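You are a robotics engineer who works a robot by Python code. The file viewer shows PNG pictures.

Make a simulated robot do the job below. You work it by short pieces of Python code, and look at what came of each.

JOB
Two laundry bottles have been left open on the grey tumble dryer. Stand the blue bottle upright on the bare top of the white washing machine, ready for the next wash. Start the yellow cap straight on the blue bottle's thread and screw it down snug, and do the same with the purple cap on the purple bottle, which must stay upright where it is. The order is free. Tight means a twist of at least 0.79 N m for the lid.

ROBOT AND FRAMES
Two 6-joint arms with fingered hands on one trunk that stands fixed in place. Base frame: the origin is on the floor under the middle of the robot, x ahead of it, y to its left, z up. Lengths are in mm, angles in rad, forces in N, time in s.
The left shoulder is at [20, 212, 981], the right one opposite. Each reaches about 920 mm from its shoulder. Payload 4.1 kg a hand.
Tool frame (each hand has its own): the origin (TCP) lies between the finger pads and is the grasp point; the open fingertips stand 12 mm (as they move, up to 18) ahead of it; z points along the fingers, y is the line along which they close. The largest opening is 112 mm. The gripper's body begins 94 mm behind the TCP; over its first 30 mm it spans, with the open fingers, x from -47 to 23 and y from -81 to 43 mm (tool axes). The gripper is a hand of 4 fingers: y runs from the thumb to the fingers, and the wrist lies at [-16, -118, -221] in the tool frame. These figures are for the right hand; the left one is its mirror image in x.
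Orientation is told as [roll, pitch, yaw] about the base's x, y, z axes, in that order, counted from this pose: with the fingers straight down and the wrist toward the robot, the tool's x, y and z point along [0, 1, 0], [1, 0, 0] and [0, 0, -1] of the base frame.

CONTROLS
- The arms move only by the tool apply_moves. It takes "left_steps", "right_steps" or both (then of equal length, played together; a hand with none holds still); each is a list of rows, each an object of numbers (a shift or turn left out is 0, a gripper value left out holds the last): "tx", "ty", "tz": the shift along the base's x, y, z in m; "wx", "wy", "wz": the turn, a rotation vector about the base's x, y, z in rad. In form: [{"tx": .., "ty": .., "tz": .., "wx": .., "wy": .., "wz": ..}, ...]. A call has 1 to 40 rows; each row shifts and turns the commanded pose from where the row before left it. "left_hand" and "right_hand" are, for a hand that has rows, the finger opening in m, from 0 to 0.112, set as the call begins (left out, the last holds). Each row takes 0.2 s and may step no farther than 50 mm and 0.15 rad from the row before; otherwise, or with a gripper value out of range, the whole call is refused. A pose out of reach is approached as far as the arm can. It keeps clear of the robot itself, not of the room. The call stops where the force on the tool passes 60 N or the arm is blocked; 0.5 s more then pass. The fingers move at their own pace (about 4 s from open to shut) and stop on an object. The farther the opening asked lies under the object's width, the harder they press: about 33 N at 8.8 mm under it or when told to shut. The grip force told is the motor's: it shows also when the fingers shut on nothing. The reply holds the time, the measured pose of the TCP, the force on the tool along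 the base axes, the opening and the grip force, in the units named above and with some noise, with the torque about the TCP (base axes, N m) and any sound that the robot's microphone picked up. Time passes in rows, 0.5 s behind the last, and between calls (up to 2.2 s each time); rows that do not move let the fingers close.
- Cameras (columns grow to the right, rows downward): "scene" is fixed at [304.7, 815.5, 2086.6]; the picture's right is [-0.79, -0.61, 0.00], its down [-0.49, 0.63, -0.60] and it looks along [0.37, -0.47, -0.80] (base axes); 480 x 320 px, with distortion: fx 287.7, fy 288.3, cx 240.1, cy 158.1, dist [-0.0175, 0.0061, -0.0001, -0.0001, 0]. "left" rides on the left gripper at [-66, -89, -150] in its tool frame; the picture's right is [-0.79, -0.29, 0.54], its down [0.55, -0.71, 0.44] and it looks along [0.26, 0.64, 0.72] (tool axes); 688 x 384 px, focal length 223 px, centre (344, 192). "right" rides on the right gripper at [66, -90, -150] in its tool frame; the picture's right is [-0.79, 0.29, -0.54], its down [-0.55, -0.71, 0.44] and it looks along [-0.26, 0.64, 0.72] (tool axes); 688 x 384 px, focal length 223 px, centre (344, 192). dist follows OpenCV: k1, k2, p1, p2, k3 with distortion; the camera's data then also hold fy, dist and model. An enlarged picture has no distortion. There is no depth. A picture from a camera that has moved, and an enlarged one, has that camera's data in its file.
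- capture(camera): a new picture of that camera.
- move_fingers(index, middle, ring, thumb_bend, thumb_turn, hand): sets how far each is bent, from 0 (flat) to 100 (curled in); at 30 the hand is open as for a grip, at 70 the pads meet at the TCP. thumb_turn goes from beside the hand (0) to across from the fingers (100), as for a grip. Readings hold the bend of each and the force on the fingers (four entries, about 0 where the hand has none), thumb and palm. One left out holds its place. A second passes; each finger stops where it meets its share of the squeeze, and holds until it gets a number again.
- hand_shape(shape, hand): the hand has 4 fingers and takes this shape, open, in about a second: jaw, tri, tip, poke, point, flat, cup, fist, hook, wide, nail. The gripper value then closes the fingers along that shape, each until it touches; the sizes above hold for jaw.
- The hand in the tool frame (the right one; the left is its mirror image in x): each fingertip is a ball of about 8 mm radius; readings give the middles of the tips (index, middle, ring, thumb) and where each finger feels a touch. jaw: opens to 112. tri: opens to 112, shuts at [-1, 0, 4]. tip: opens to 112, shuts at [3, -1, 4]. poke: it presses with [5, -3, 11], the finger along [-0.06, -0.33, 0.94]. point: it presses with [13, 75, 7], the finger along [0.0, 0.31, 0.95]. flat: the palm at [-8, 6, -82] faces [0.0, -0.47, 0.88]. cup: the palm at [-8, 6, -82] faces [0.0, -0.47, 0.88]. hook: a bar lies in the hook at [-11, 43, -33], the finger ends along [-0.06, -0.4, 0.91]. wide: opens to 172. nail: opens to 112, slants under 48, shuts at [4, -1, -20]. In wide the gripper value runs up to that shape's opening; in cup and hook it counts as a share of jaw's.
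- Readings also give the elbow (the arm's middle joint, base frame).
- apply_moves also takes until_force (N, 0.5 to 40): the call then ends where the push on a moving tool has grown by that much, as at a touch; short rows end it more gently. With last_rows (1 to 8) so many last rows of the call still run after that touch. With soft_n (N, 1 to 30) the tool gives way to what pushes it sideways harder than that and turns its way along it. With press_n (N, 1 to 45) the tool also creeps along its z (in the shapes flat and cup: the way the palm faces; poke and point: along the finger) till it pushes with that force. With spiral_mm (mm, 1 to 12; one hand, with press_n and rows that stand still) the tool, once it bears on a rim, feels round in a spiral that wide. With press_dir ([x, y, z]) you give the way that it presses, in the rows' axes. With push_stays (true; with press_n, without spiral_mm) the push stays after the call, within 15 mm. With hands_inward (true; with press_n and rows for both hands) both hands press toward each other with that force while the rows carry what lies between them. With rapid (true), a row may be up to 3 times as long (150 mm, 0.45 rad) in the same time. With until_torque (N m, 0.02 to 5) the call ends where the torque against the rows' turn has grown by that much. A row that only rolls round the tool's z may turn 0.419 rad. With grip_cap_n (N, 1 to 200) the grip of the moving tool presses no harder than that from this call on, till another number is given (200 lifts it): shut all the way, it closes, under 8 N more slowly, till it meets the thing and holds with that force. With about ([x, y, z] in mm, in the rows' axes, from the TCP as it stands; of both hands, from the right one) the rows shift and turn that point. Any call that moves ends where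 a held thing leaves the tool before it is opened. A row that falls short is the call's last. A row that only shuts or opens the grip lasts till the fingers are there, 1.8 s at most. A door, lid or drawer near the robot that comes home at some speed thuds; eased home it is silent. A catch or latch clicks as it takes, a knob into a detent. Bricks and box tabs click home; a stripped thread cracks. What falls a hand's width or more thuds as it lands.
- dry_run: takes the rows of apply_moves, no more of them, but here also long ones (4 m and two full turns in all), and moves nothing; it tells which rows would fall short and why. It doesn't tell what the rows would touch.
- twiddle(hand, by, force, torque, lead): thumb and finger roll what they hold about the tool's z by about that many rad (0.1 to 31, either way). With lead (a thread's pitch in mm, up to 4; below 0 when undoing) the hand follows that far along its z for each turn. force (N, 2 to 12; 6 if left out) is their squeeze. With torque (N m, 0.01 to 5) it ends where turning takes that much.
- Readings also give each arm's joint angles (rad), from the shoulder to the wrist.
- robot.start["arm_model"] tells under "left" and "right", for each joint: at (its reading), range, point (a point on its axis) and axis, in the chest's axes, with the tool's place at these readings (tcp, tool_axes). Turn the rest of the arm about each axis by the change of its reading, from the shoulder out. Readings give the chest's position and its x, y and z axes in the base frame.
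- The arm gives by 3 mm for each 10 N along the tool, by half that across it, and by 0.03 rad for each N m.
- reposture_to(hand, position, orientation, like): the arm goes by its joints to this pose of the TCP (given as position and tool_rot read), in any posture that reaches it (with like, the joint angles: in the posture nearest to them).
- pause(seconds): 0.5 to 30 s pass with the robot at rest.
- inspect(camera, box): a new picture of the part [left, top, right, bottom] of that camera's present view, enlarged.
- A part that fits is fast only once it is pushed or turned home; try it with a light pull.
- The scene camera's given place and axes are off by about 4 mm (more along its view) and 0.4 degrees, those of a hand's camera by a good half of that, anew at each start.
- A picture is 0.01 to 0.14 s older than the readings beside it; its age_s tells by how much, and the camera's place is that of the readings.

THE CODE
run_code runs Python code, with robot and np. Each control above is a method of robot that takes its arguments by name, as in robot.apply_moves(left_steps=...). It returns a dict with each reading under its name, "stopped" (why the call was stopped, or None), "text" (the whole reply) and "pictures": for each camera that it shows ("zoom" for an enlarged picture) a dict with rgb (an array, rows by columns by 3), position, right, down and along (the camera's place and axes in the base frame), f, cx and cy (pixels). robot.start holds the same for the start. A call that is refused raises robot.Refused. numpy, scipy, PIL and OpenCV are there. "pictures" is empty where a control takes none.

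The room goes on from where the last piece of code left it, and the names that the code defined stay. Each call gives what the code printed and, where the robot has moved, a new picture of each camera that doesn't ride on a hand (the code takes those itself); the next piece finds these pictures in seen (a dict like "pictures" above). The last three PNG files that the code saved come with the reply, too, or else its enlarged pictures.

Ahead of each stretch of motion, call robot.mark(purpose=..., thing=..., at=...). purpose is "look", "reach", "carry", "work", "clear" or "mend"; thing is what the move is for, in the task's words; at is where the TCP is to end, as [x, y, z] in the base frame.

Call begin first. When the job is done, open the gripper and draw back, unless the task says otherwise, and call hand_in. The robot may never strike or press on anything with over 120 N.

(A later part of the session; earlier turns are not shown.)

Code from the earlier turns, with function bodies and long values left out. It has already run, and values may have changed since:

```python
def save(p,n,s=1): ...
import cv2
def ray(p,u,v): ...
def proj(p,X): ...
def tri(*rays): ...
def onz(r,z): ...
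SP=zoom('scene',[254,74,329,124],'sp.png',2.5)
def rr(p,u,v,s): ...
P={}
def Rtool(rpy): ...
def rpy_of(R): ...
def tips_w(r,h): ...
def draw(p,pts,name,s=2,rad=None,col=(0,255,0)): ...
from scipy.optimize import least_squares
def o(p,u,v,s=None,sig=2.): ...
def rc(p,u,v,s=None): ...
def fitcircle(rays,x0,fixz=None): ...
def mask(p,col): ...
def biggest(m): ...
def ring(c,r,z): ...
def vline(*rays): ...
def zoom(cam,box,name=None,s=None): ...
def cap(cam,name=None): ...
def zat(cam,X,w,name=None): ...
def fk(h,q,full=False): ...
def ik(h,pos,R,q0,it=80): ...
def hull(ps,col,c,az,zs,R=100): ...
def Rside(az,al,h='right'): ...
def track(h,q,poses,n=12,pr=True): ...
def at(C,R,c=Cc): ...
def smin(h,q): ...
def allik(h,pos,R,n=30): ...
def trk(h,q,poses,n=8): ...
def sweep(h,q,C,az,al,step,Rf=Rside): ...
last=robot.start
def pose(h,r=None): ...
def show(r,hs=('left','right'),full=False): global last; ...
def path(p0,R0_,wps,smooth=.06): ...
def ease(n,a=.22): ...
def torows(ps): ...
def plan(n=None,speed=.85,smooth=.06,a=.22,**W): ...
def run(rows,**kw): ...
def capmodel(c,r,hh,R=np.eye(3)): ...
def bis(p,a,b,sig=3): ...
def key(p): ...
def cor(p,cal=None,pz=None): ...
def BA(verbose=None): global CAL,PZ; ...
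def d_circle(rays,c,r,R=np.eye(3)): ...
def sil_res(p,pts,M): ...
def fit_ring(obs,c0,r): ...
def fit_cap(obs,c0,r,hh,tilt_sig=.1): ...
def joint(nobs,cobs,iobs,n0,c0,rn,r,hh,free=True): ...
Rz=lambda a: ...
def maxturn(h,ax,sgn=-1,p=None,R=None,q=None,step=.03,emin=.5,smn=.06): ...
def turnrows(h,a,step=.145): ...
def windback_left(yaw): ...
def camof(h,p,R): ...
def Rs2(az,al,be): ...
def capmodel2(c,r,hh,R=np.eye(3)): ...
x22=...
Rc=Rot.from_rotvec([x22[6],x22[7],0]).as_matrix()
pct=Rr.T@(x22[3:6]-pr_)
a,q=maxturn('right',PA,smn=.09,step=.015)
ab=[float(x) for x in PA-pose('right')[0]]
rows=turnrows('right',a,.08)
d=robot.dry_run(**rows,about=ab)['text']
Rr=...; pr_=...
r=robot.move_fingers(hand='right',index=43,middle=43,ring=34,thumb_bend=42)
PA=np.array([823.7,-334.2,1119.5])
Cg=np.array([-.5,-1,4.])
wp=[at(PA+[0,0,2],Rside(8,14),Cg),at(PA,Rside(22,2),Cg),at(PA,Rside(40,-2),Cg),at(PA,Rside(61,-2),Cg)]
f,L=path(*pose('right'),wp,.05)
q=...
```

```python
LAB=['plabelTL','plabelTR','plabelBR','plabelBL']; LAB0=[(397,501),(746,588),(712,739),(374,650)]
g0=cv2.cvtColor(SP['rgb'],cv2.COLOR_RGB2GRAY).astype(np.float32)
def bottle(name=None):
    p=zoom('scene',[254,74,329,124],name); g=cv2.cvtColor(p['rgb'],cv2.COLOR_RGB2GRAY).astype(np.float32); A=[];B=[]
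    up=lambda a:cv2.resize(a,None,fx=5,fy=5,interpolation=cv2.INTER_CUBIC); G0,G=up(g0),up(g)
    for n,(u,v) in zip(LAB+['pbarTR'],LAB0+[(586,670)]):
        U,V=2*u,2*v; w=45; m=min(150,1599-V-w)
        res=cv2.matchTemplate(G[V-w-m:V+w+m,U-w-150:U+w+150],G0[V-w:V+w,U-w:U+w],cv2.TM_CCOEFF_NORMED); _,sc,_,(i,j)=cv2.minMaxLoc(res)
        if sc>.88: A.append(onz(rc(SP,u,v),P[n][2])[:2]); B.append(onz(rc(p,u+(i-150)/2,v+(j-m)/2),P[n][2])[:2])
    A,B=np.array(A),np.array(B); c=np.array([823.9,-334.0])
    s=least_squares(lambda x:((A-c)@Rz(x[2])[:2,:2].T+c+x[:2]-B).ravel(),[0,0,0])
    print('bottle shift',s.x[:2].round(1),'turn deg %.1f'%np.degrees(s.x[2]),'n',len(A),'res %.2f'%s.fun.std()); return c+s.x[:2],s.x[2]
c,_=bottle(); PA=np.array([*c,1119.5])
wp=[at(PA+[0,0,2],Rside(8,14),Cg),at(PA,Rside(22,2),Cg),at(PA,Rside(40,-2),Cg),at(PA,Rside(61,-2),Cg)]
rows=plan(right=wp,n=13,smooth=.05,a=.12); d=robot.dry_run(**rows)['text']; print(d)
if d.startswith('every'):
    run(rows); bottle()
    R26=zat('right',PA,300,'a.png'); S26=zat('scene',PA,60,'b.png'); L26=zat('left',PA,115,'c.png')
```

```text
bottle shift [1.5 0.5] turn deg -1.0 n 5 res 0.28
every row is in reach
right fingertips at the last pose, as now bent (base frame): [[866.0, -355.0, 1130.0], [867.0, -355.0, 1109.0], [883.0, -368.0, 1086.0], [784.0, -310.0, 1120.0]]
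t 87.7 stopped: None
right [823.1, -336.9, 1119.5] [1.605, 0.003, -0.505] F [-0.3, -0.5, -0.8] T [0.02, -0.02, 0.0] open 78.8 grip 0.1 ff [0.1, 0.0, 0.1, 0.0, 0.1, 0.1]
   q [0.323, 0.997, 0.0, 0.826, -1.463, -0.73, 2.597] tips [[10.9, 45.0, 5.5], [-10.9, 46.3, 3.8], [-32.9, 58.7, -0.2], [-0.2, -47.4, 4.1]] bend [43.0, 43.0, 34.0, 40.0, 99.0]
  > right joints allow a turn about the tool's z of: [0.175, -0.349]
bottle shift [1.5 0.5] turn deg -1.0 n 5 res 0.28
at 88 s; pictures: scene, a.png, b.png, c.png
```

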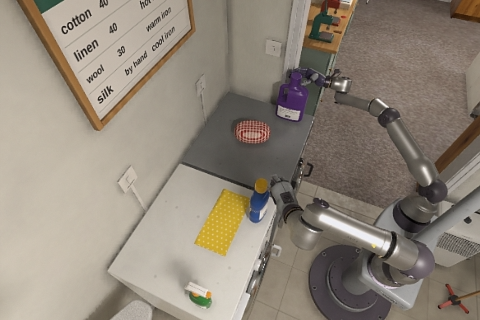

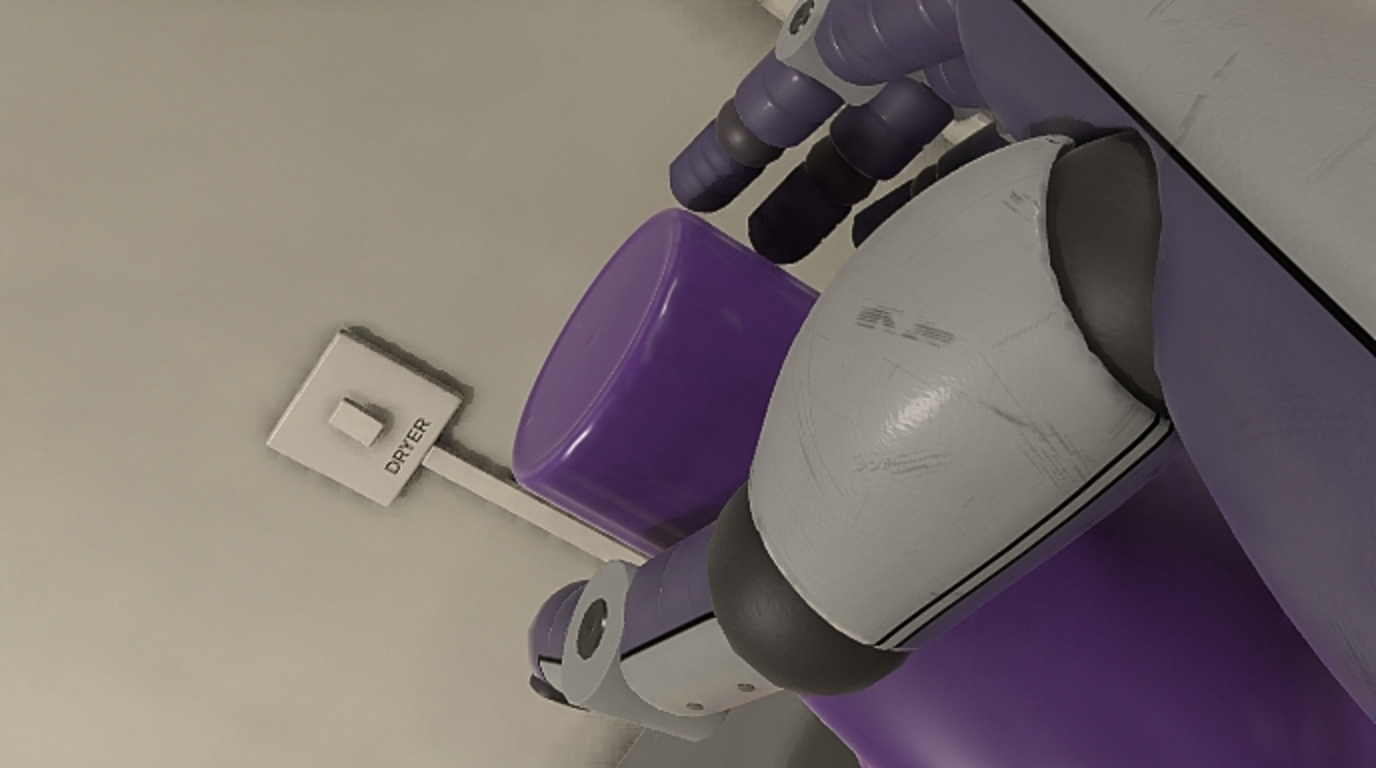

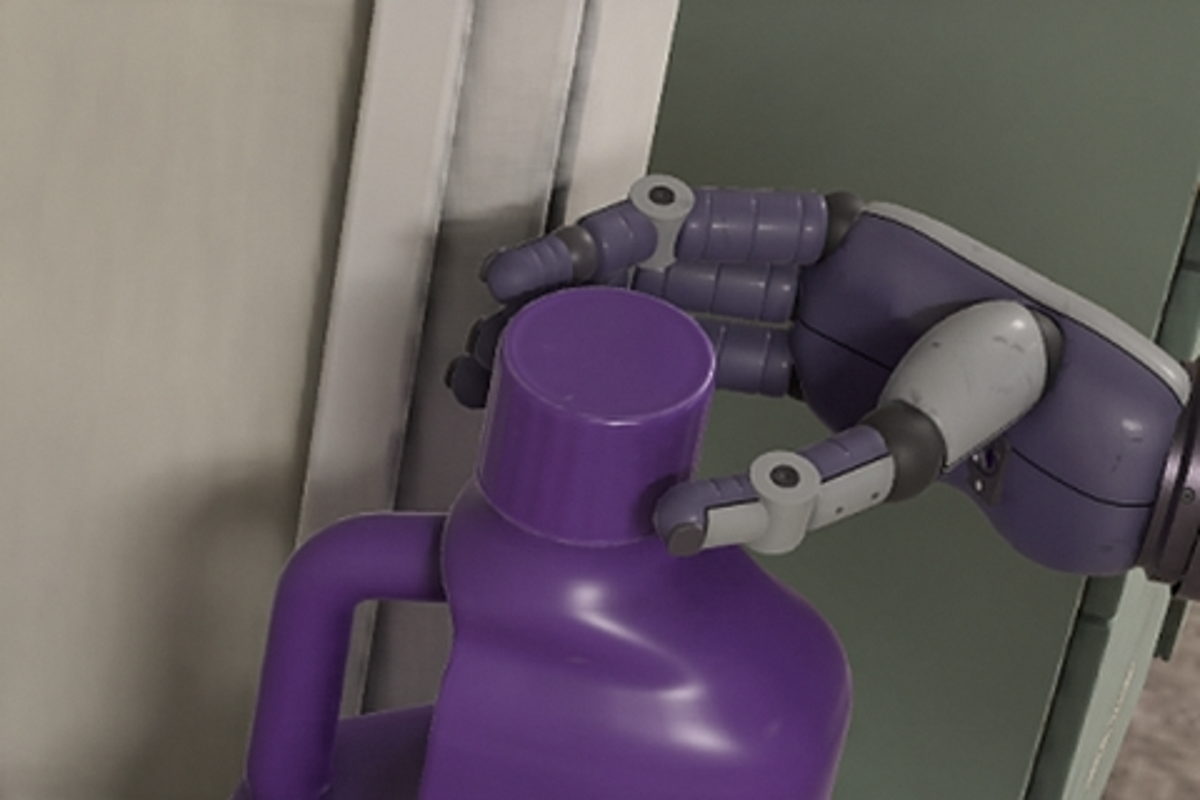

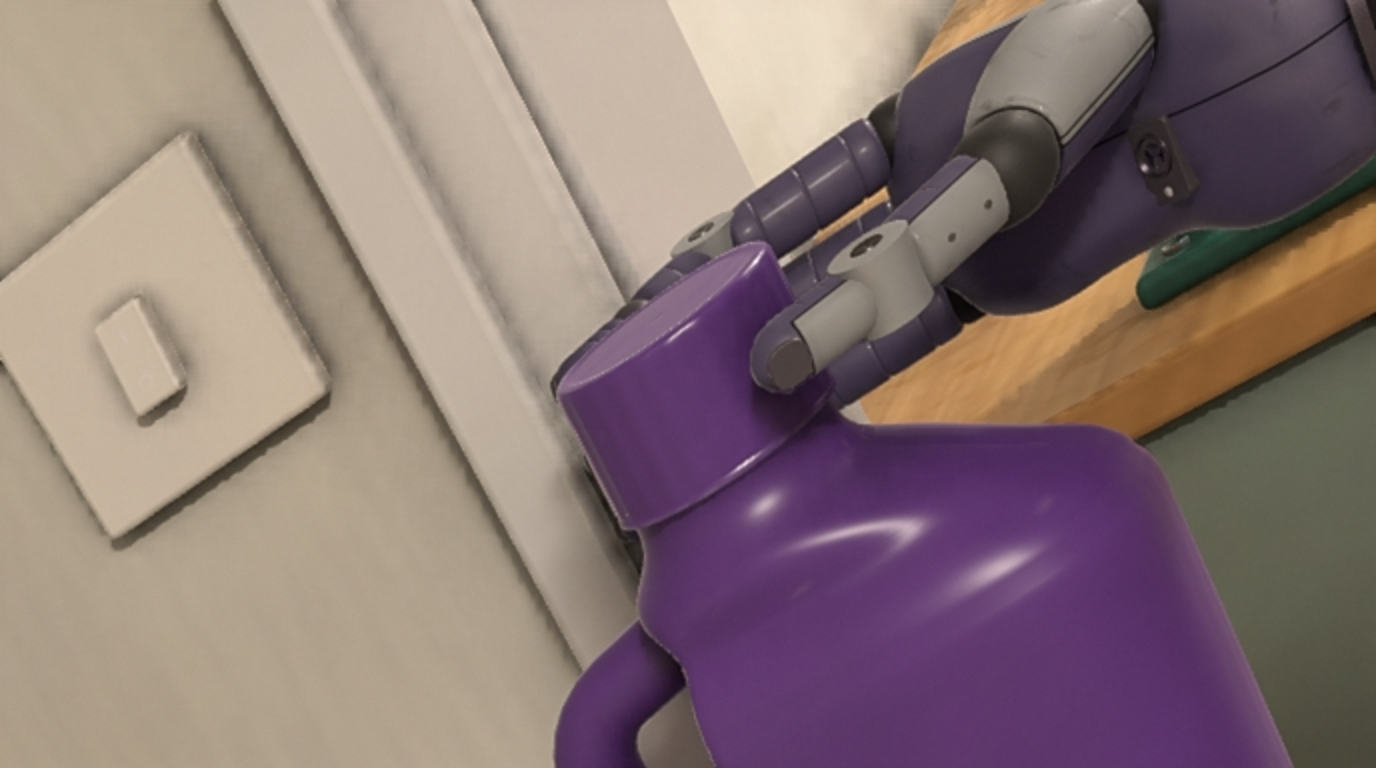

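```python
x26=joint([],[(R26,[(512,462),(545,360),(600,278),(672,208),(810,290),(650,556),(530,489)]),(S26,[(600,286),(717,365),(477,472),(600,546),(525,305),(680,308)]),(L26,[(557,388),(650,295),(758,241),(632,528),(730,484),(790,292),(590,460)])],[],[0,0,0],[825,-334,1097],26,28.6,40.4)
pr_,Rr=pose('right'); print(Rr.T@(x26[3:6]+[0,0,22]-pr_))
r=robot.move_fingers(hand='right',index=60,middle=60,thumb_bend=66); show(r,['right']); bottle();
```

```text
neck [ 0.  -7.2 13.4] cap [ 825.1 -332.6 1097.8] tilt [ 0.1 -0.5] r,h,ri [28.3 41.4 26.3] off [ 0.3  0.4  0.  -0.3 -0.3  0.5 -0.  -0.1 -0.6] rms 0.24
[ 0.15196462 -0.33951635  4.71160963]
t 88.9 stopped: None
right [823.9, -336.4, 1120.8] [1.611, 0.011, -0.5] F [-3.9, -0.2, 1.5] T [0.25, 0.4, 0.07] open 53.8 grip 21.2 ff [9.7, 10.5, 0.0, 0.0, 23.0, 0.0]
   q [0.323, 0.991, 0.0, 0.831, -1.464, -0.73, 2.608] tips [[8.8, 36.5, 6.1], [-11.1, 36.7, 7.0], [-32.9, 58.7, -0.2], [-3.3, -31.3, 6.8]] bend [49.0, 48.0, 34.0, 34.0, 100.0]
  > left_mean force: [0.06, -0.16, -0.41]
  > right_mean force: [-2.25, 0.29, 0.58]
  > right_touch: [[8.7, 31.2, 6.8], [-10.6, 31.9, 5.6], -, [-3.5, -26.1, 5.3]]
bottle shift [4.9 0.3] turn deg -1.5 n 5 res 0.17
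at 89 s; pictures: scene, 225_zoom.png
```

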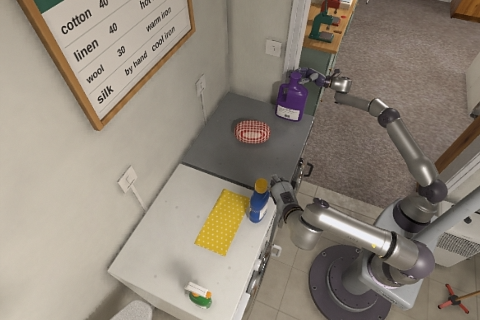

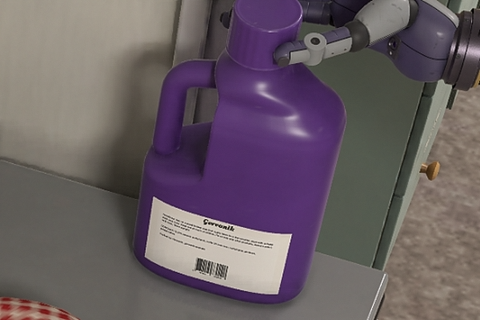

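```python
def stroke(ax,ut=.2,press=9,step=.11,amax=None):
    a,q=maxturn('right',ax,smn=.1,step=.015)
    if amax: a=max(a,-amax)
    ab=[float(x) for x in ax-pose('right')[0]]; rows=turnrows('right',a,step)
    d=robot.dry_run(**rows,about=ab)['text']; assert d.startswith('every'),d
    y0=last['right_tool_rot'][2]
    run(rows,about=ab,press_n=press,press_dir=[0,0,-1],until_torque=ut)
    print('turned',round(y0-last['right_tool_rot'][2],2)); return y0-last['right_tool_rot'][2]
pr_,Rr=pose('right'); ax=pr_+Rr@[0,2.5,5.5]; print(ax)
TOT=.46+stroke(ax); print(TOT); bottle()
R27=zat('right',PA,300,'a.png'); S27=zat('scene',PA,60,'b.png'); L27=zat('left',PA-[0,0,100],200,'c.png')
```

```text
[ 828.73066736 -332.77685328 1120.99354782]
t 92.2 stopped: None
right [824.8, -326.2, 1119.7] [1.617, 0.011, -1.911] F [0.1, 1.8, 9.8] T [0.17, -0.12, 0.06] open 53.7 grip 21.7 ff [10.1, 10.6, 0.1, 0.1, 22.3, 0.0]
   q [-0.192, 1.232, 0.0, 0.281, 1.246, -1.148, -0.08] tips [[8.8, 37.9, 6.2], [-11.5, 38.0, 7.9], [-32.9, 58.7, -0.2], [-2.0, -30.0, 6.7]] bend [48.0, 47.0, 34.0, 34.0, 100.0]
  > right_touch: [[9.3, 32.9, 6.7], [-10.8, 33.0, 6.5], -, [-2.1, -24.6, 5.6]]
  > right joints allow a turn about the tool's z of: [0.524, -3.665]
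turned 1.41
1.871
bottle shift [7.7 1. ] turn deg -3.8 n 3 res 2.84
at 92 s; pictures: scene, a.png, b.png, c.png
```

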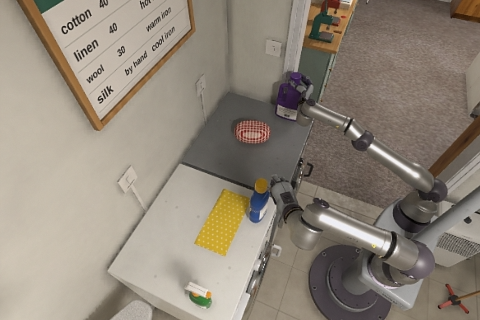

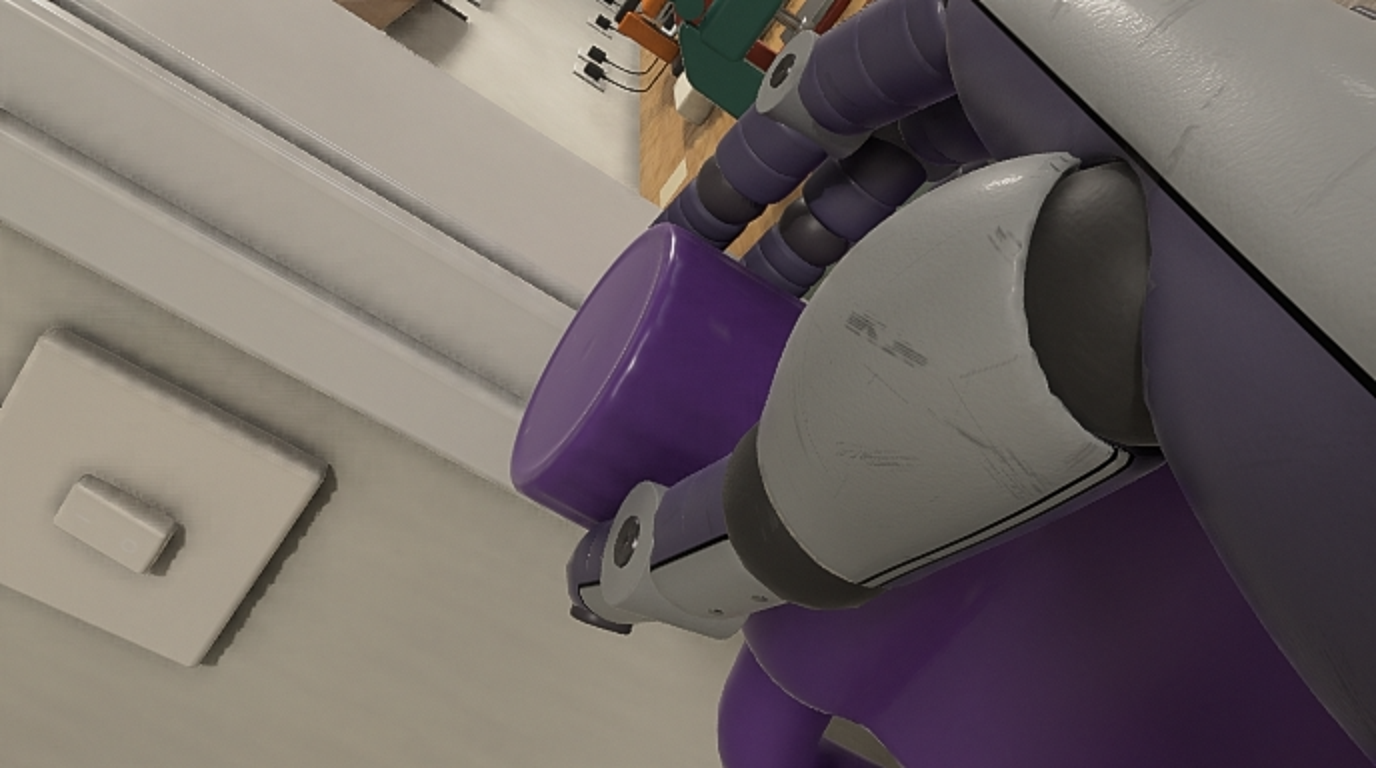

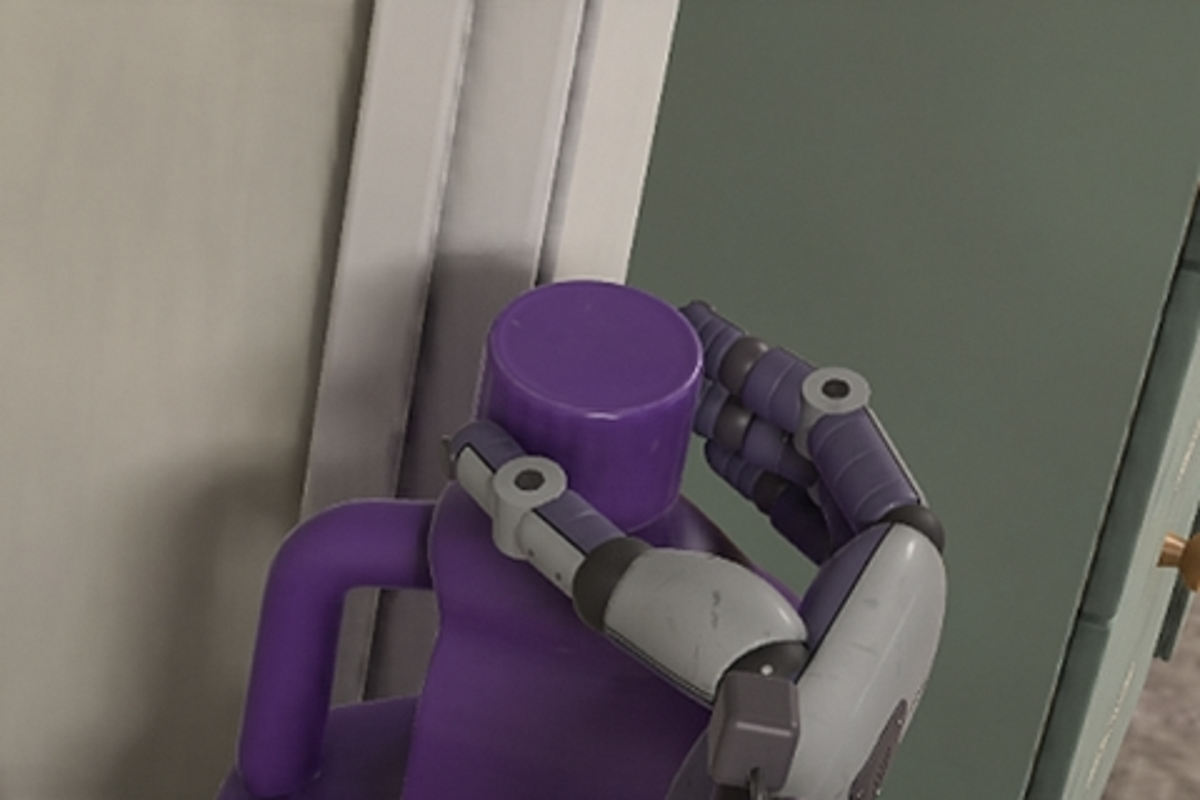

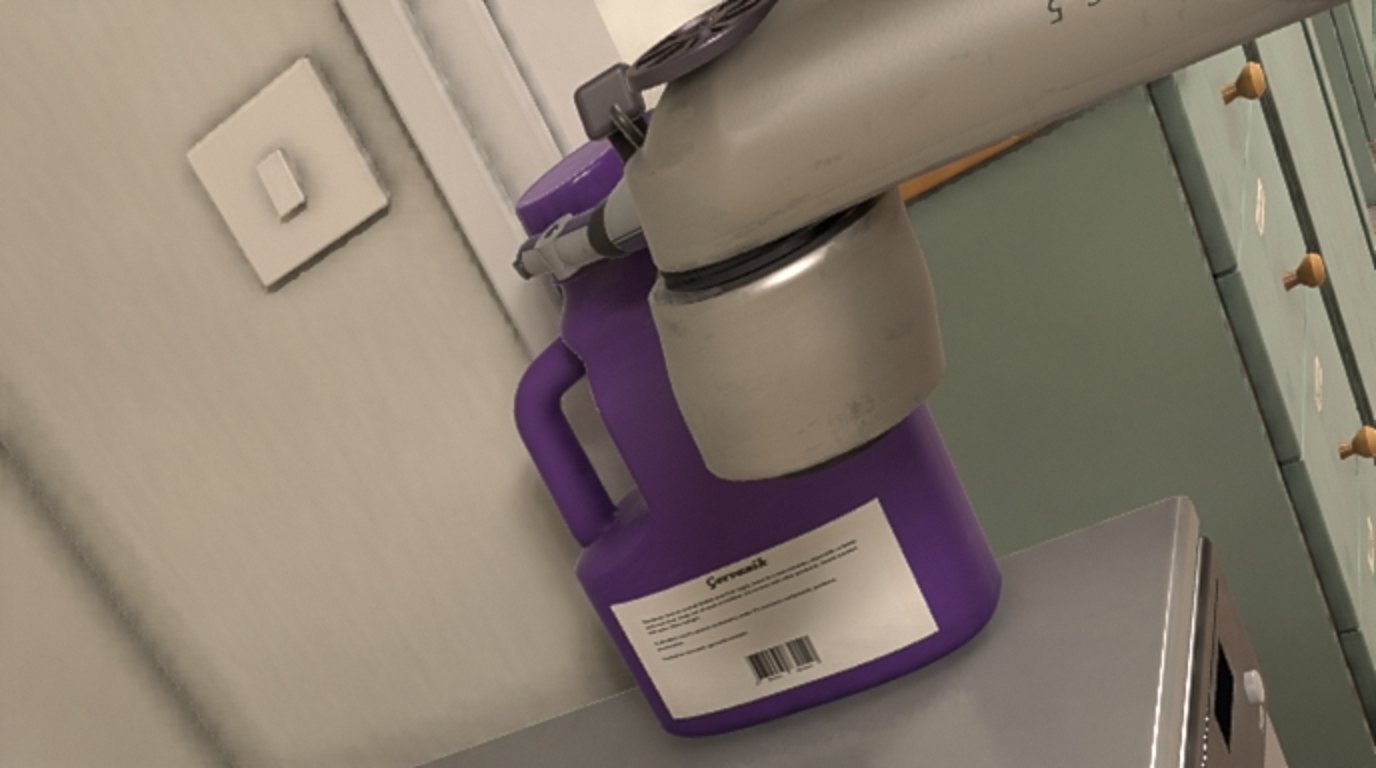

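```python
def bottle(name=None):
    p=zoom('scene',[254,74,329,124],name); g=cv2.cvtColor(p['rgb'],cv2.COLOR_RGB2GRAY).astype(np.float32); A=[];B=[]
    up=lambda a:cv2.resize(a,None,fx=5,fy=5,interpolation=cv2.INTER_CUBIC); G0,G=up(g0),up(g)
    for n,(u,v) in zip(LAB+['pbarTR'],LAB0+[(586,670)]):
        U,V=2*u,2*v; w=45; m=min(150,1599-V-w)
        res=cv2.matchTemplate(G[V-w-m:V+w+m,U-w-150:U+w+150],G0[V-w:V+w,U-w:U+w],cv2.TM_CCOEFF_NORMED); _,sc,_,(i,j)=cv2.minMaxLoc(res)
        if sc>.85: A.append(onz(rc(SP,u,v),P[n][2])[:2]); B.append(onz(rc(p,u+(i-150)/2,v+(j-m)/2),P[n][2])[:2])
    A,B=np.array(A),np.array(B); c=np.array([823.8,-333.5])
    s=least_squares(lambda x:((A-c)@Rz(x[2])[:2,:2].T+c+x[:2]-B).ravel(),[0,0,0],loss='cauchy',f_scale=.5)
    print('bottle shift',s.x[:2].round(1),'turn deg %.1f'%np.degrees(s.x[2]),'n',len(A),'res',s.fun.round(1)); return c+s.x[:2],s.x[2]
Cg=np.array([-.5,2.,5.])
def windback_right(A,az=61,al=-2):
    p,R=pose('right'); az0=np.degrees(np.arctan2(R[1,2],R[0,2]))
    wp=[at(A,Rside(a,al),Cg) for a in np.linspace(az0,az,6)[1:]]
    rows=plan(right=wp,speed=1.0,smooth=.03,a=.12); d=robot.dry_run(**rows)['text']; assert d.startswith('every'),d
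    return rows
pr_,Rr=pose('right'); A=pr_+Rr@[0,4,6]; A[2]=1119.; print(A)
show(robot.move_fingers(hand='right',index=43,middle=43,thumb_bend=45),['right'])
run(windback_right(A)); c,_=bottle('a.png')
pr_,Rr=pose('right'); print(Rr.T@(np.array([*c,1119])-pr_))
```

```text
[ 829.11443133 -331.97333034 1119.        ]
t 93.4 stopped: None
right [824.0, -329.0, 1114.4] [1.609, 0.004, -1.917] F [0.5, 0.0, -0.6] T [-0.01, -0.03, 0.0] open 66.5 grip 0.0 ff [0.0, 0.0, 0.0, 0.1, 0.0, 0.0]
   q [-0.19, 1.234, 0.0, 0.291, 1.243, -1.154, -0.079] tips [[10.2, 45.2, 4.6], [-11.3, 44.7, 5.3], [-32.9, 58.7, -0.2], [2.0, -36.4, 3.2]] bend [43.0, 43.0, 34.0, 50.0, 99.0]
  > left_mean force: [-0.3, -0.08, 0.1]
  > right_mean force: [0.39, 0.98, 2.16]
t 96.4 stopped: None
right [825.4, -335.4, 1118.0] [1.601, 0.003, -0.504] F [0.7, -0.2, -0.3] T [0.03, -0.01, 0.03] open 66.4 grip 0.0 ff [0.0, 0.1, 0.0, 0.0, 0.1, 0.0]
   q [0.321, 1.002, 0.0, 0.817, -1.47, -0.724, 2.601] tips [[9.4, 45.1, 3.0], [-10.1, 45.4, 4.5], [-32.9, 58.7, -0.2], [1.6, -35.5, 3.5]] bend [43.0, 43.0, 34.0, 50.0, 99.0]
  > right joints allow a turn about the tool's z of: [0.175, -0.349]
bottle shift [ 5.7 -0.9] turn deg -2.0 n 5 res [ 0.1 -0.   0.  -0.1 -0.  -0.1  0.1 -0.  -0.2  0.8]
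[0.92278347 3.07024054 2.87600348]
at 96 s; pictures: scene, a.png
```

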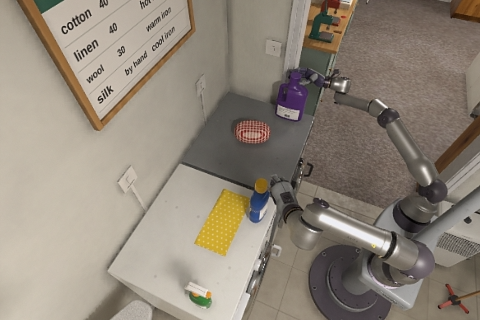

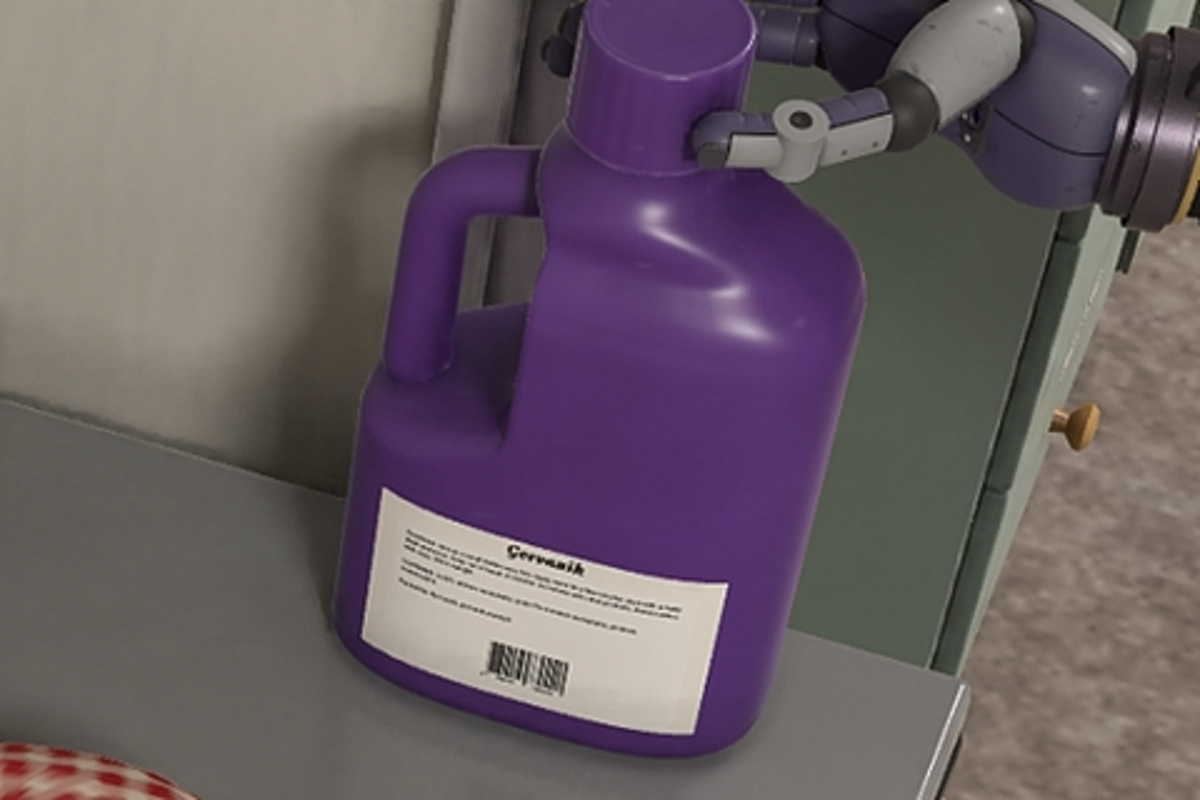

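```python
def gripc():
    T=np.array(last['right_fingertips']); g=((T[0]+T[1])/2+T[3])/2; g[0]=0; g[2]-=.7
    p,R=pose('right'); return p+R@g
show(robot.move_fingers(hand='right',index=60,middle=60,thumb_bend=62),['right']); c,_=bottle()
ax=gripc(); print(ax,c); ax[:2]=(ax[:2]+c)/2
TOT+=stroke(ax,press=8); print(TOT); bottle()
R28=zat('right',PA,300,'a.png'); S28=zat('scene',PA,60,'b.png')
```

```text
t 97.5 stopped: None
right [824.8, -336.4, 1119.1] [1.602, 0.007, -0.503] F [-2.2, -0.8, 2.4] T [0.12, 0.25, 0.03] open 53.9 grip 19.0 ff [9.6, 8.7, 0.0, 0.0, 19.7, 0.0]
   q [0.323, 1.0, 0.0, 0.819, -1.471, -0.726, 2.609] tips [[8.4, 36.9, 6.2], [-11.7, 37.7, 6.5], [-32.9, 58.7, -0.2], [-1.2, -30.8, 6.4]] bend [48.0, 48.0, 34.0, 64.0, 100.0]
  > left_mean force: [0.27, -0.2, -0.12]
  > right_mean force: [-2.22, -0.29, 0.62]
  > right_touch: [[8.6, 31.3, 3.8], [-10.6, 32.4, 5.8], -, [-1.8, -24.4, 6.5]]
bottle shift [7.4 0.3] turn deg -3.1 n 5 res [ 0.1  0.1 -0.  -0.1  0.  -0.   0.1 -0.2 -0.3  1.2]
[ 830.38280898 -332.99756543 1119.25429796] [ 831.17017806 -333.15262242]
t 100.6 stopped: None
right [826.1, -325.9, 1116.9] [1.611, 0.002, -1.9] F [-0.4, -1.2, 9.0] T [0.16, -0.09, 0.05] open 53.8 grip 19.2 ff [10.6, 9.2, 0.1, 0.1, 18.3, 0.0]
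   q [-0.19, 1.223, 0.0, 0.305, 1.239, -1.14, -0.073] tips [[8.4, 36.9, 6.2], [-11.7, 37.7, 6.5], [-32.9, 58.7, -0.2], [-0.6, -31.5, 6.4]] bend [48.0, 48.0, 34.0, 64.0, 100.0]
  > right_touch: [[8.9, 32.0, 5.4], [-11.4, 32.4, 6.2], -, [-0.8, -25.2, 7.8]]
  > right joints allow a turn about the tool's z of: [0.524, -3.665]
turned 1.4
3.268
bottle shift [6.2 1.9] turn deg -4.8 n 4 res [ 0.2 -0.  -6.1 -0.1  0.1  0.  -0.5  2.1]
at 101 s; pictures: scene, a.png, b.png
```

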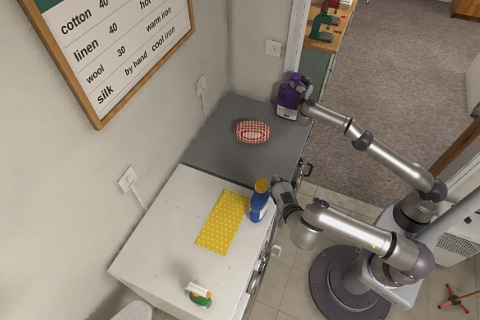

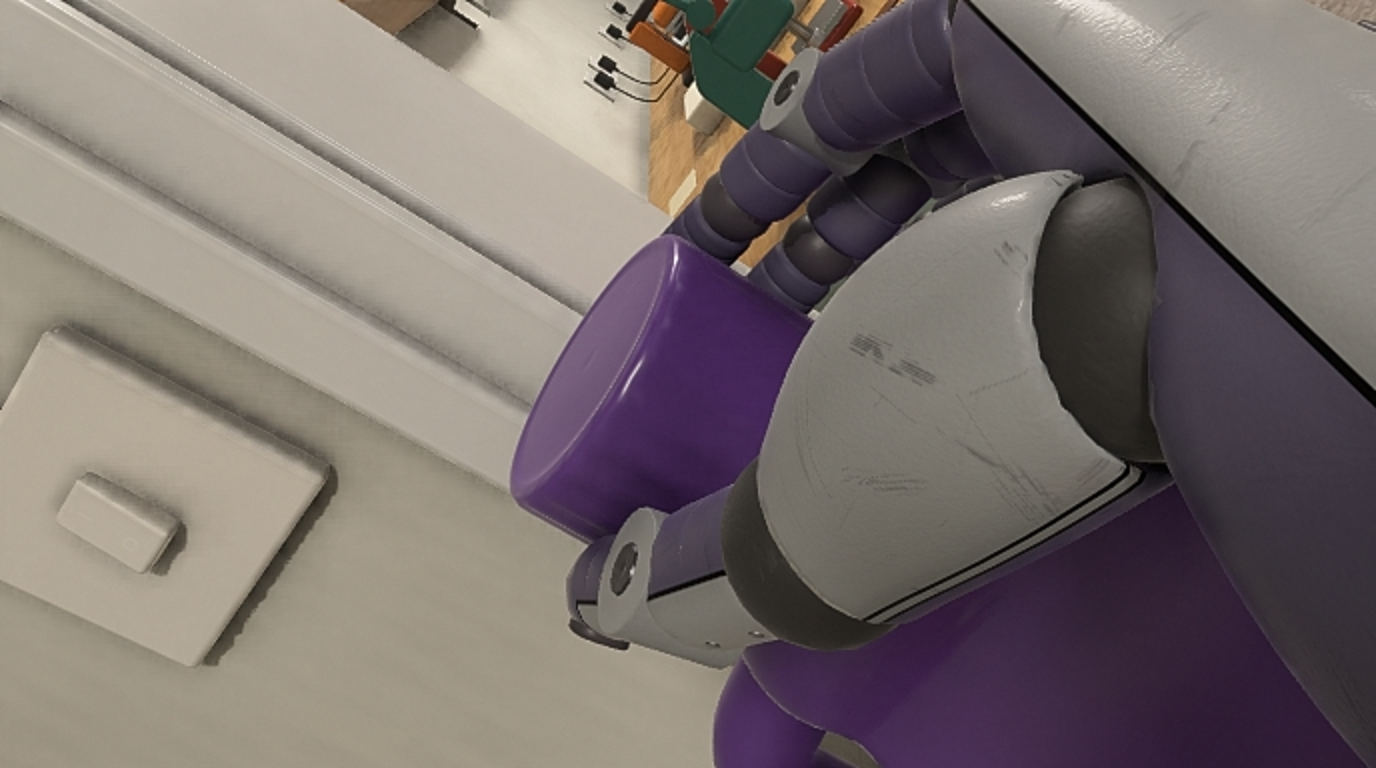

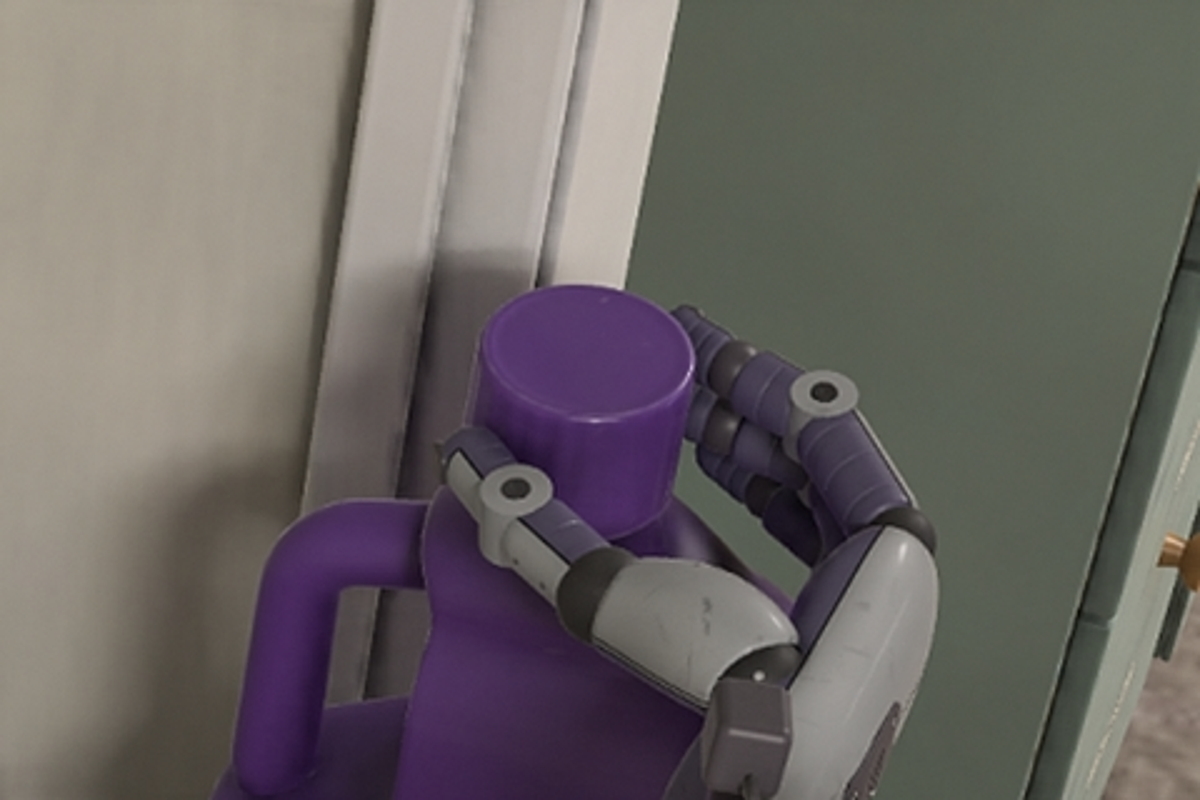

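```python
Cg=np.array([-.5,3.,6.])
A=gripc(); A[2]=1117.5; A[:2]=(A[:2]+c)/2; print(A)
show(robot.move_fingers(hand='right',index=41,middle=41,thumb_bend=42),['right'])
run(windback_right(A,60)); c,_=bottle()
pr_,Rr=pose('right'); e=Rr.T@(np.array([*c,1117.5])-pr_); print(e)
if np.linalg.norm(e-Cg)<4:
    show(robot.move_fingers(hand='right',index=60,middle=60,thumb_bend=62),['right']); c,_=bottle()
    ax=gripc(); print(ax,c); ax[:2]=(ax[:2]+c)/2
    TOT+=stroke(ax,press=10,ut=.18,step=.09); print(TOT); bottle()
R29=zat('right',PA,300,'a.png'); S29=zat('scene',PA,60,'b.png'); L29=zat('left',PA-[0,0,100],200,'c.png')
```

```text
[ 830.84920311 -331.81525233 1117.5       ]
t 101.9 stopped: None
right [828.6, -325.5, 1111.0] [1.607, -0.003, -1.899] F [0.5, 0.1, -0.3] T [-0.02, 0.01, 0.0] open 81.9 grip 0.0 ff [0.1, 0.0, 0.0, 0.0, 0.1, 0.0]
   q [-0.19, 1.23, 0.0, 0.309, 1.236, -1.141, -0.072] tips [[9.2, 48.5, 3.9], [-10.8, 48.2, 4.8], [-32.9, 58.7, -0.2], [0.3, -49.7, 4.9]] bend [41.0, 41.0, 34.0, 41.0, 99.0]
  > left_mean force: [0.23, -0.18, -0.11]
  > right_mean force: [-0.35, -0.31, 1.94]
t 104.7 stopped: None
right [824.4, -337.8, 1118.1] [1.6, 0.004, -0.525] F [-1.0, 0.3, -0.7] T [0.02, 0.01, -0.01] open 81.2 grip 0.2 ff [0.0, 0.0, 0.0, 0.1, 0.1, 0.0]
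   q [0.312, 0.969, 0.0, 0.89, -1.403, -0.703, 2.527] tips [[9.2, 48.5, 3.9], [-10.8, 48.2, 4.8], [-32.9, 58.7, -0.2], [0.6, -48.4, 3.9]] bend [41.0, 41.0, 34.0, 41.0, 99.0]
  > right joints allow a turn about the tool's z of: [0.175, -0.524]
bottle shift [7.5 0.5] turn deg -3.3 n 5 res [ 0.   0.1  0.  -0.2 -0.1  0.1  0.1 -0.1 -0.1  0.1]
[-0.80706714  3.58616632  7.57077272]
t 106.0 stopped: None
right [822.9, -338.0, 1118.8] [1.602, 0.006, -0.524] F [-2.6, -2.9, 1.2] T [0.07, 0.2, 0.04] open 52.8 grip 22.7 ff [12.4, 9.7, 0.0, 0.0, 23.1, 0.1]
   q [0.314, 0.967, 0.0, 0.888, -1.407, -0.705, 2.534] tips [[9.6, 37.4, 5.7], [-11.2, 37.5, 6.7], [-32.9, 58.7, -0.2], [-1.2, -30.3, 6.1]] bend [48.0, 48.0, 34.0, 64.0, 100.0]
  > left_mean force: [0.17, -0.26, -0.04]
  > right_mean force: [0.03, -1.2, 0.71]
  > right_touch: [[8.7, 32.1, 4.7], [-10.4, 31.6, 6.5], -, [-1.2, -24.8, 7.4]]
bottle shift [7.5 0.6] turn deg -3.3 n 5 res [ 0.1 -0.  -0.  -0.1 -0.  -0.   0.1  0.  -0.1  0.2]
[ 828.72171703 -335.07277264 1118.94857949] [ 831.2502654  -332.93292098]
t 109.1 stopped: stopped in row 14 (right hand): the torque grew by the amount asked; the commanded pose is now the measured one
right [822.1, -329.4, 1118.8] [1.614, 0.002, -1.552] F [0.3, -2.2, 2.2] T [0.21, 0.03, 0.04] open 52.8 grip 22.2 ff [12.8, 10.2, 0.1, 0.0, 21.6, 0.1]
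   q [-0.12, 0.908, 0.0, 0.951, 0.972, -0.874, 0.358] tips [[9.0, 38.4, 6.1], [-10.9, 38.1, 6.7], [-32.9, 58.7, -0.2], [-0.8, -29.6, 6.2]] bend [48.0, 47.0, 34.0, 65.0, 100.0]
  > right_touch: [[9.1, 32.3, 4.8], [-11.4, 32.6, 7.0], -, [-0.6, -23.8, 7.6]]
  > right joints allow a turn about the tool's z of: [1.396, -4.363]
  > stopped in row 14 (right hand): the torque grew by the amount asked; the commanded pose is now the measured one
turned 1.03
4.295999999999999
bottle shift [ 8.8 -1. ] turn deg -5.6 n 5 res [ 0.3 -0.  -0.  -0.2 -0.2 -0.   0.1 -0.  -0.2  0.5]
at 109 s; pictures: scene, a.png, b.png, c.png
```

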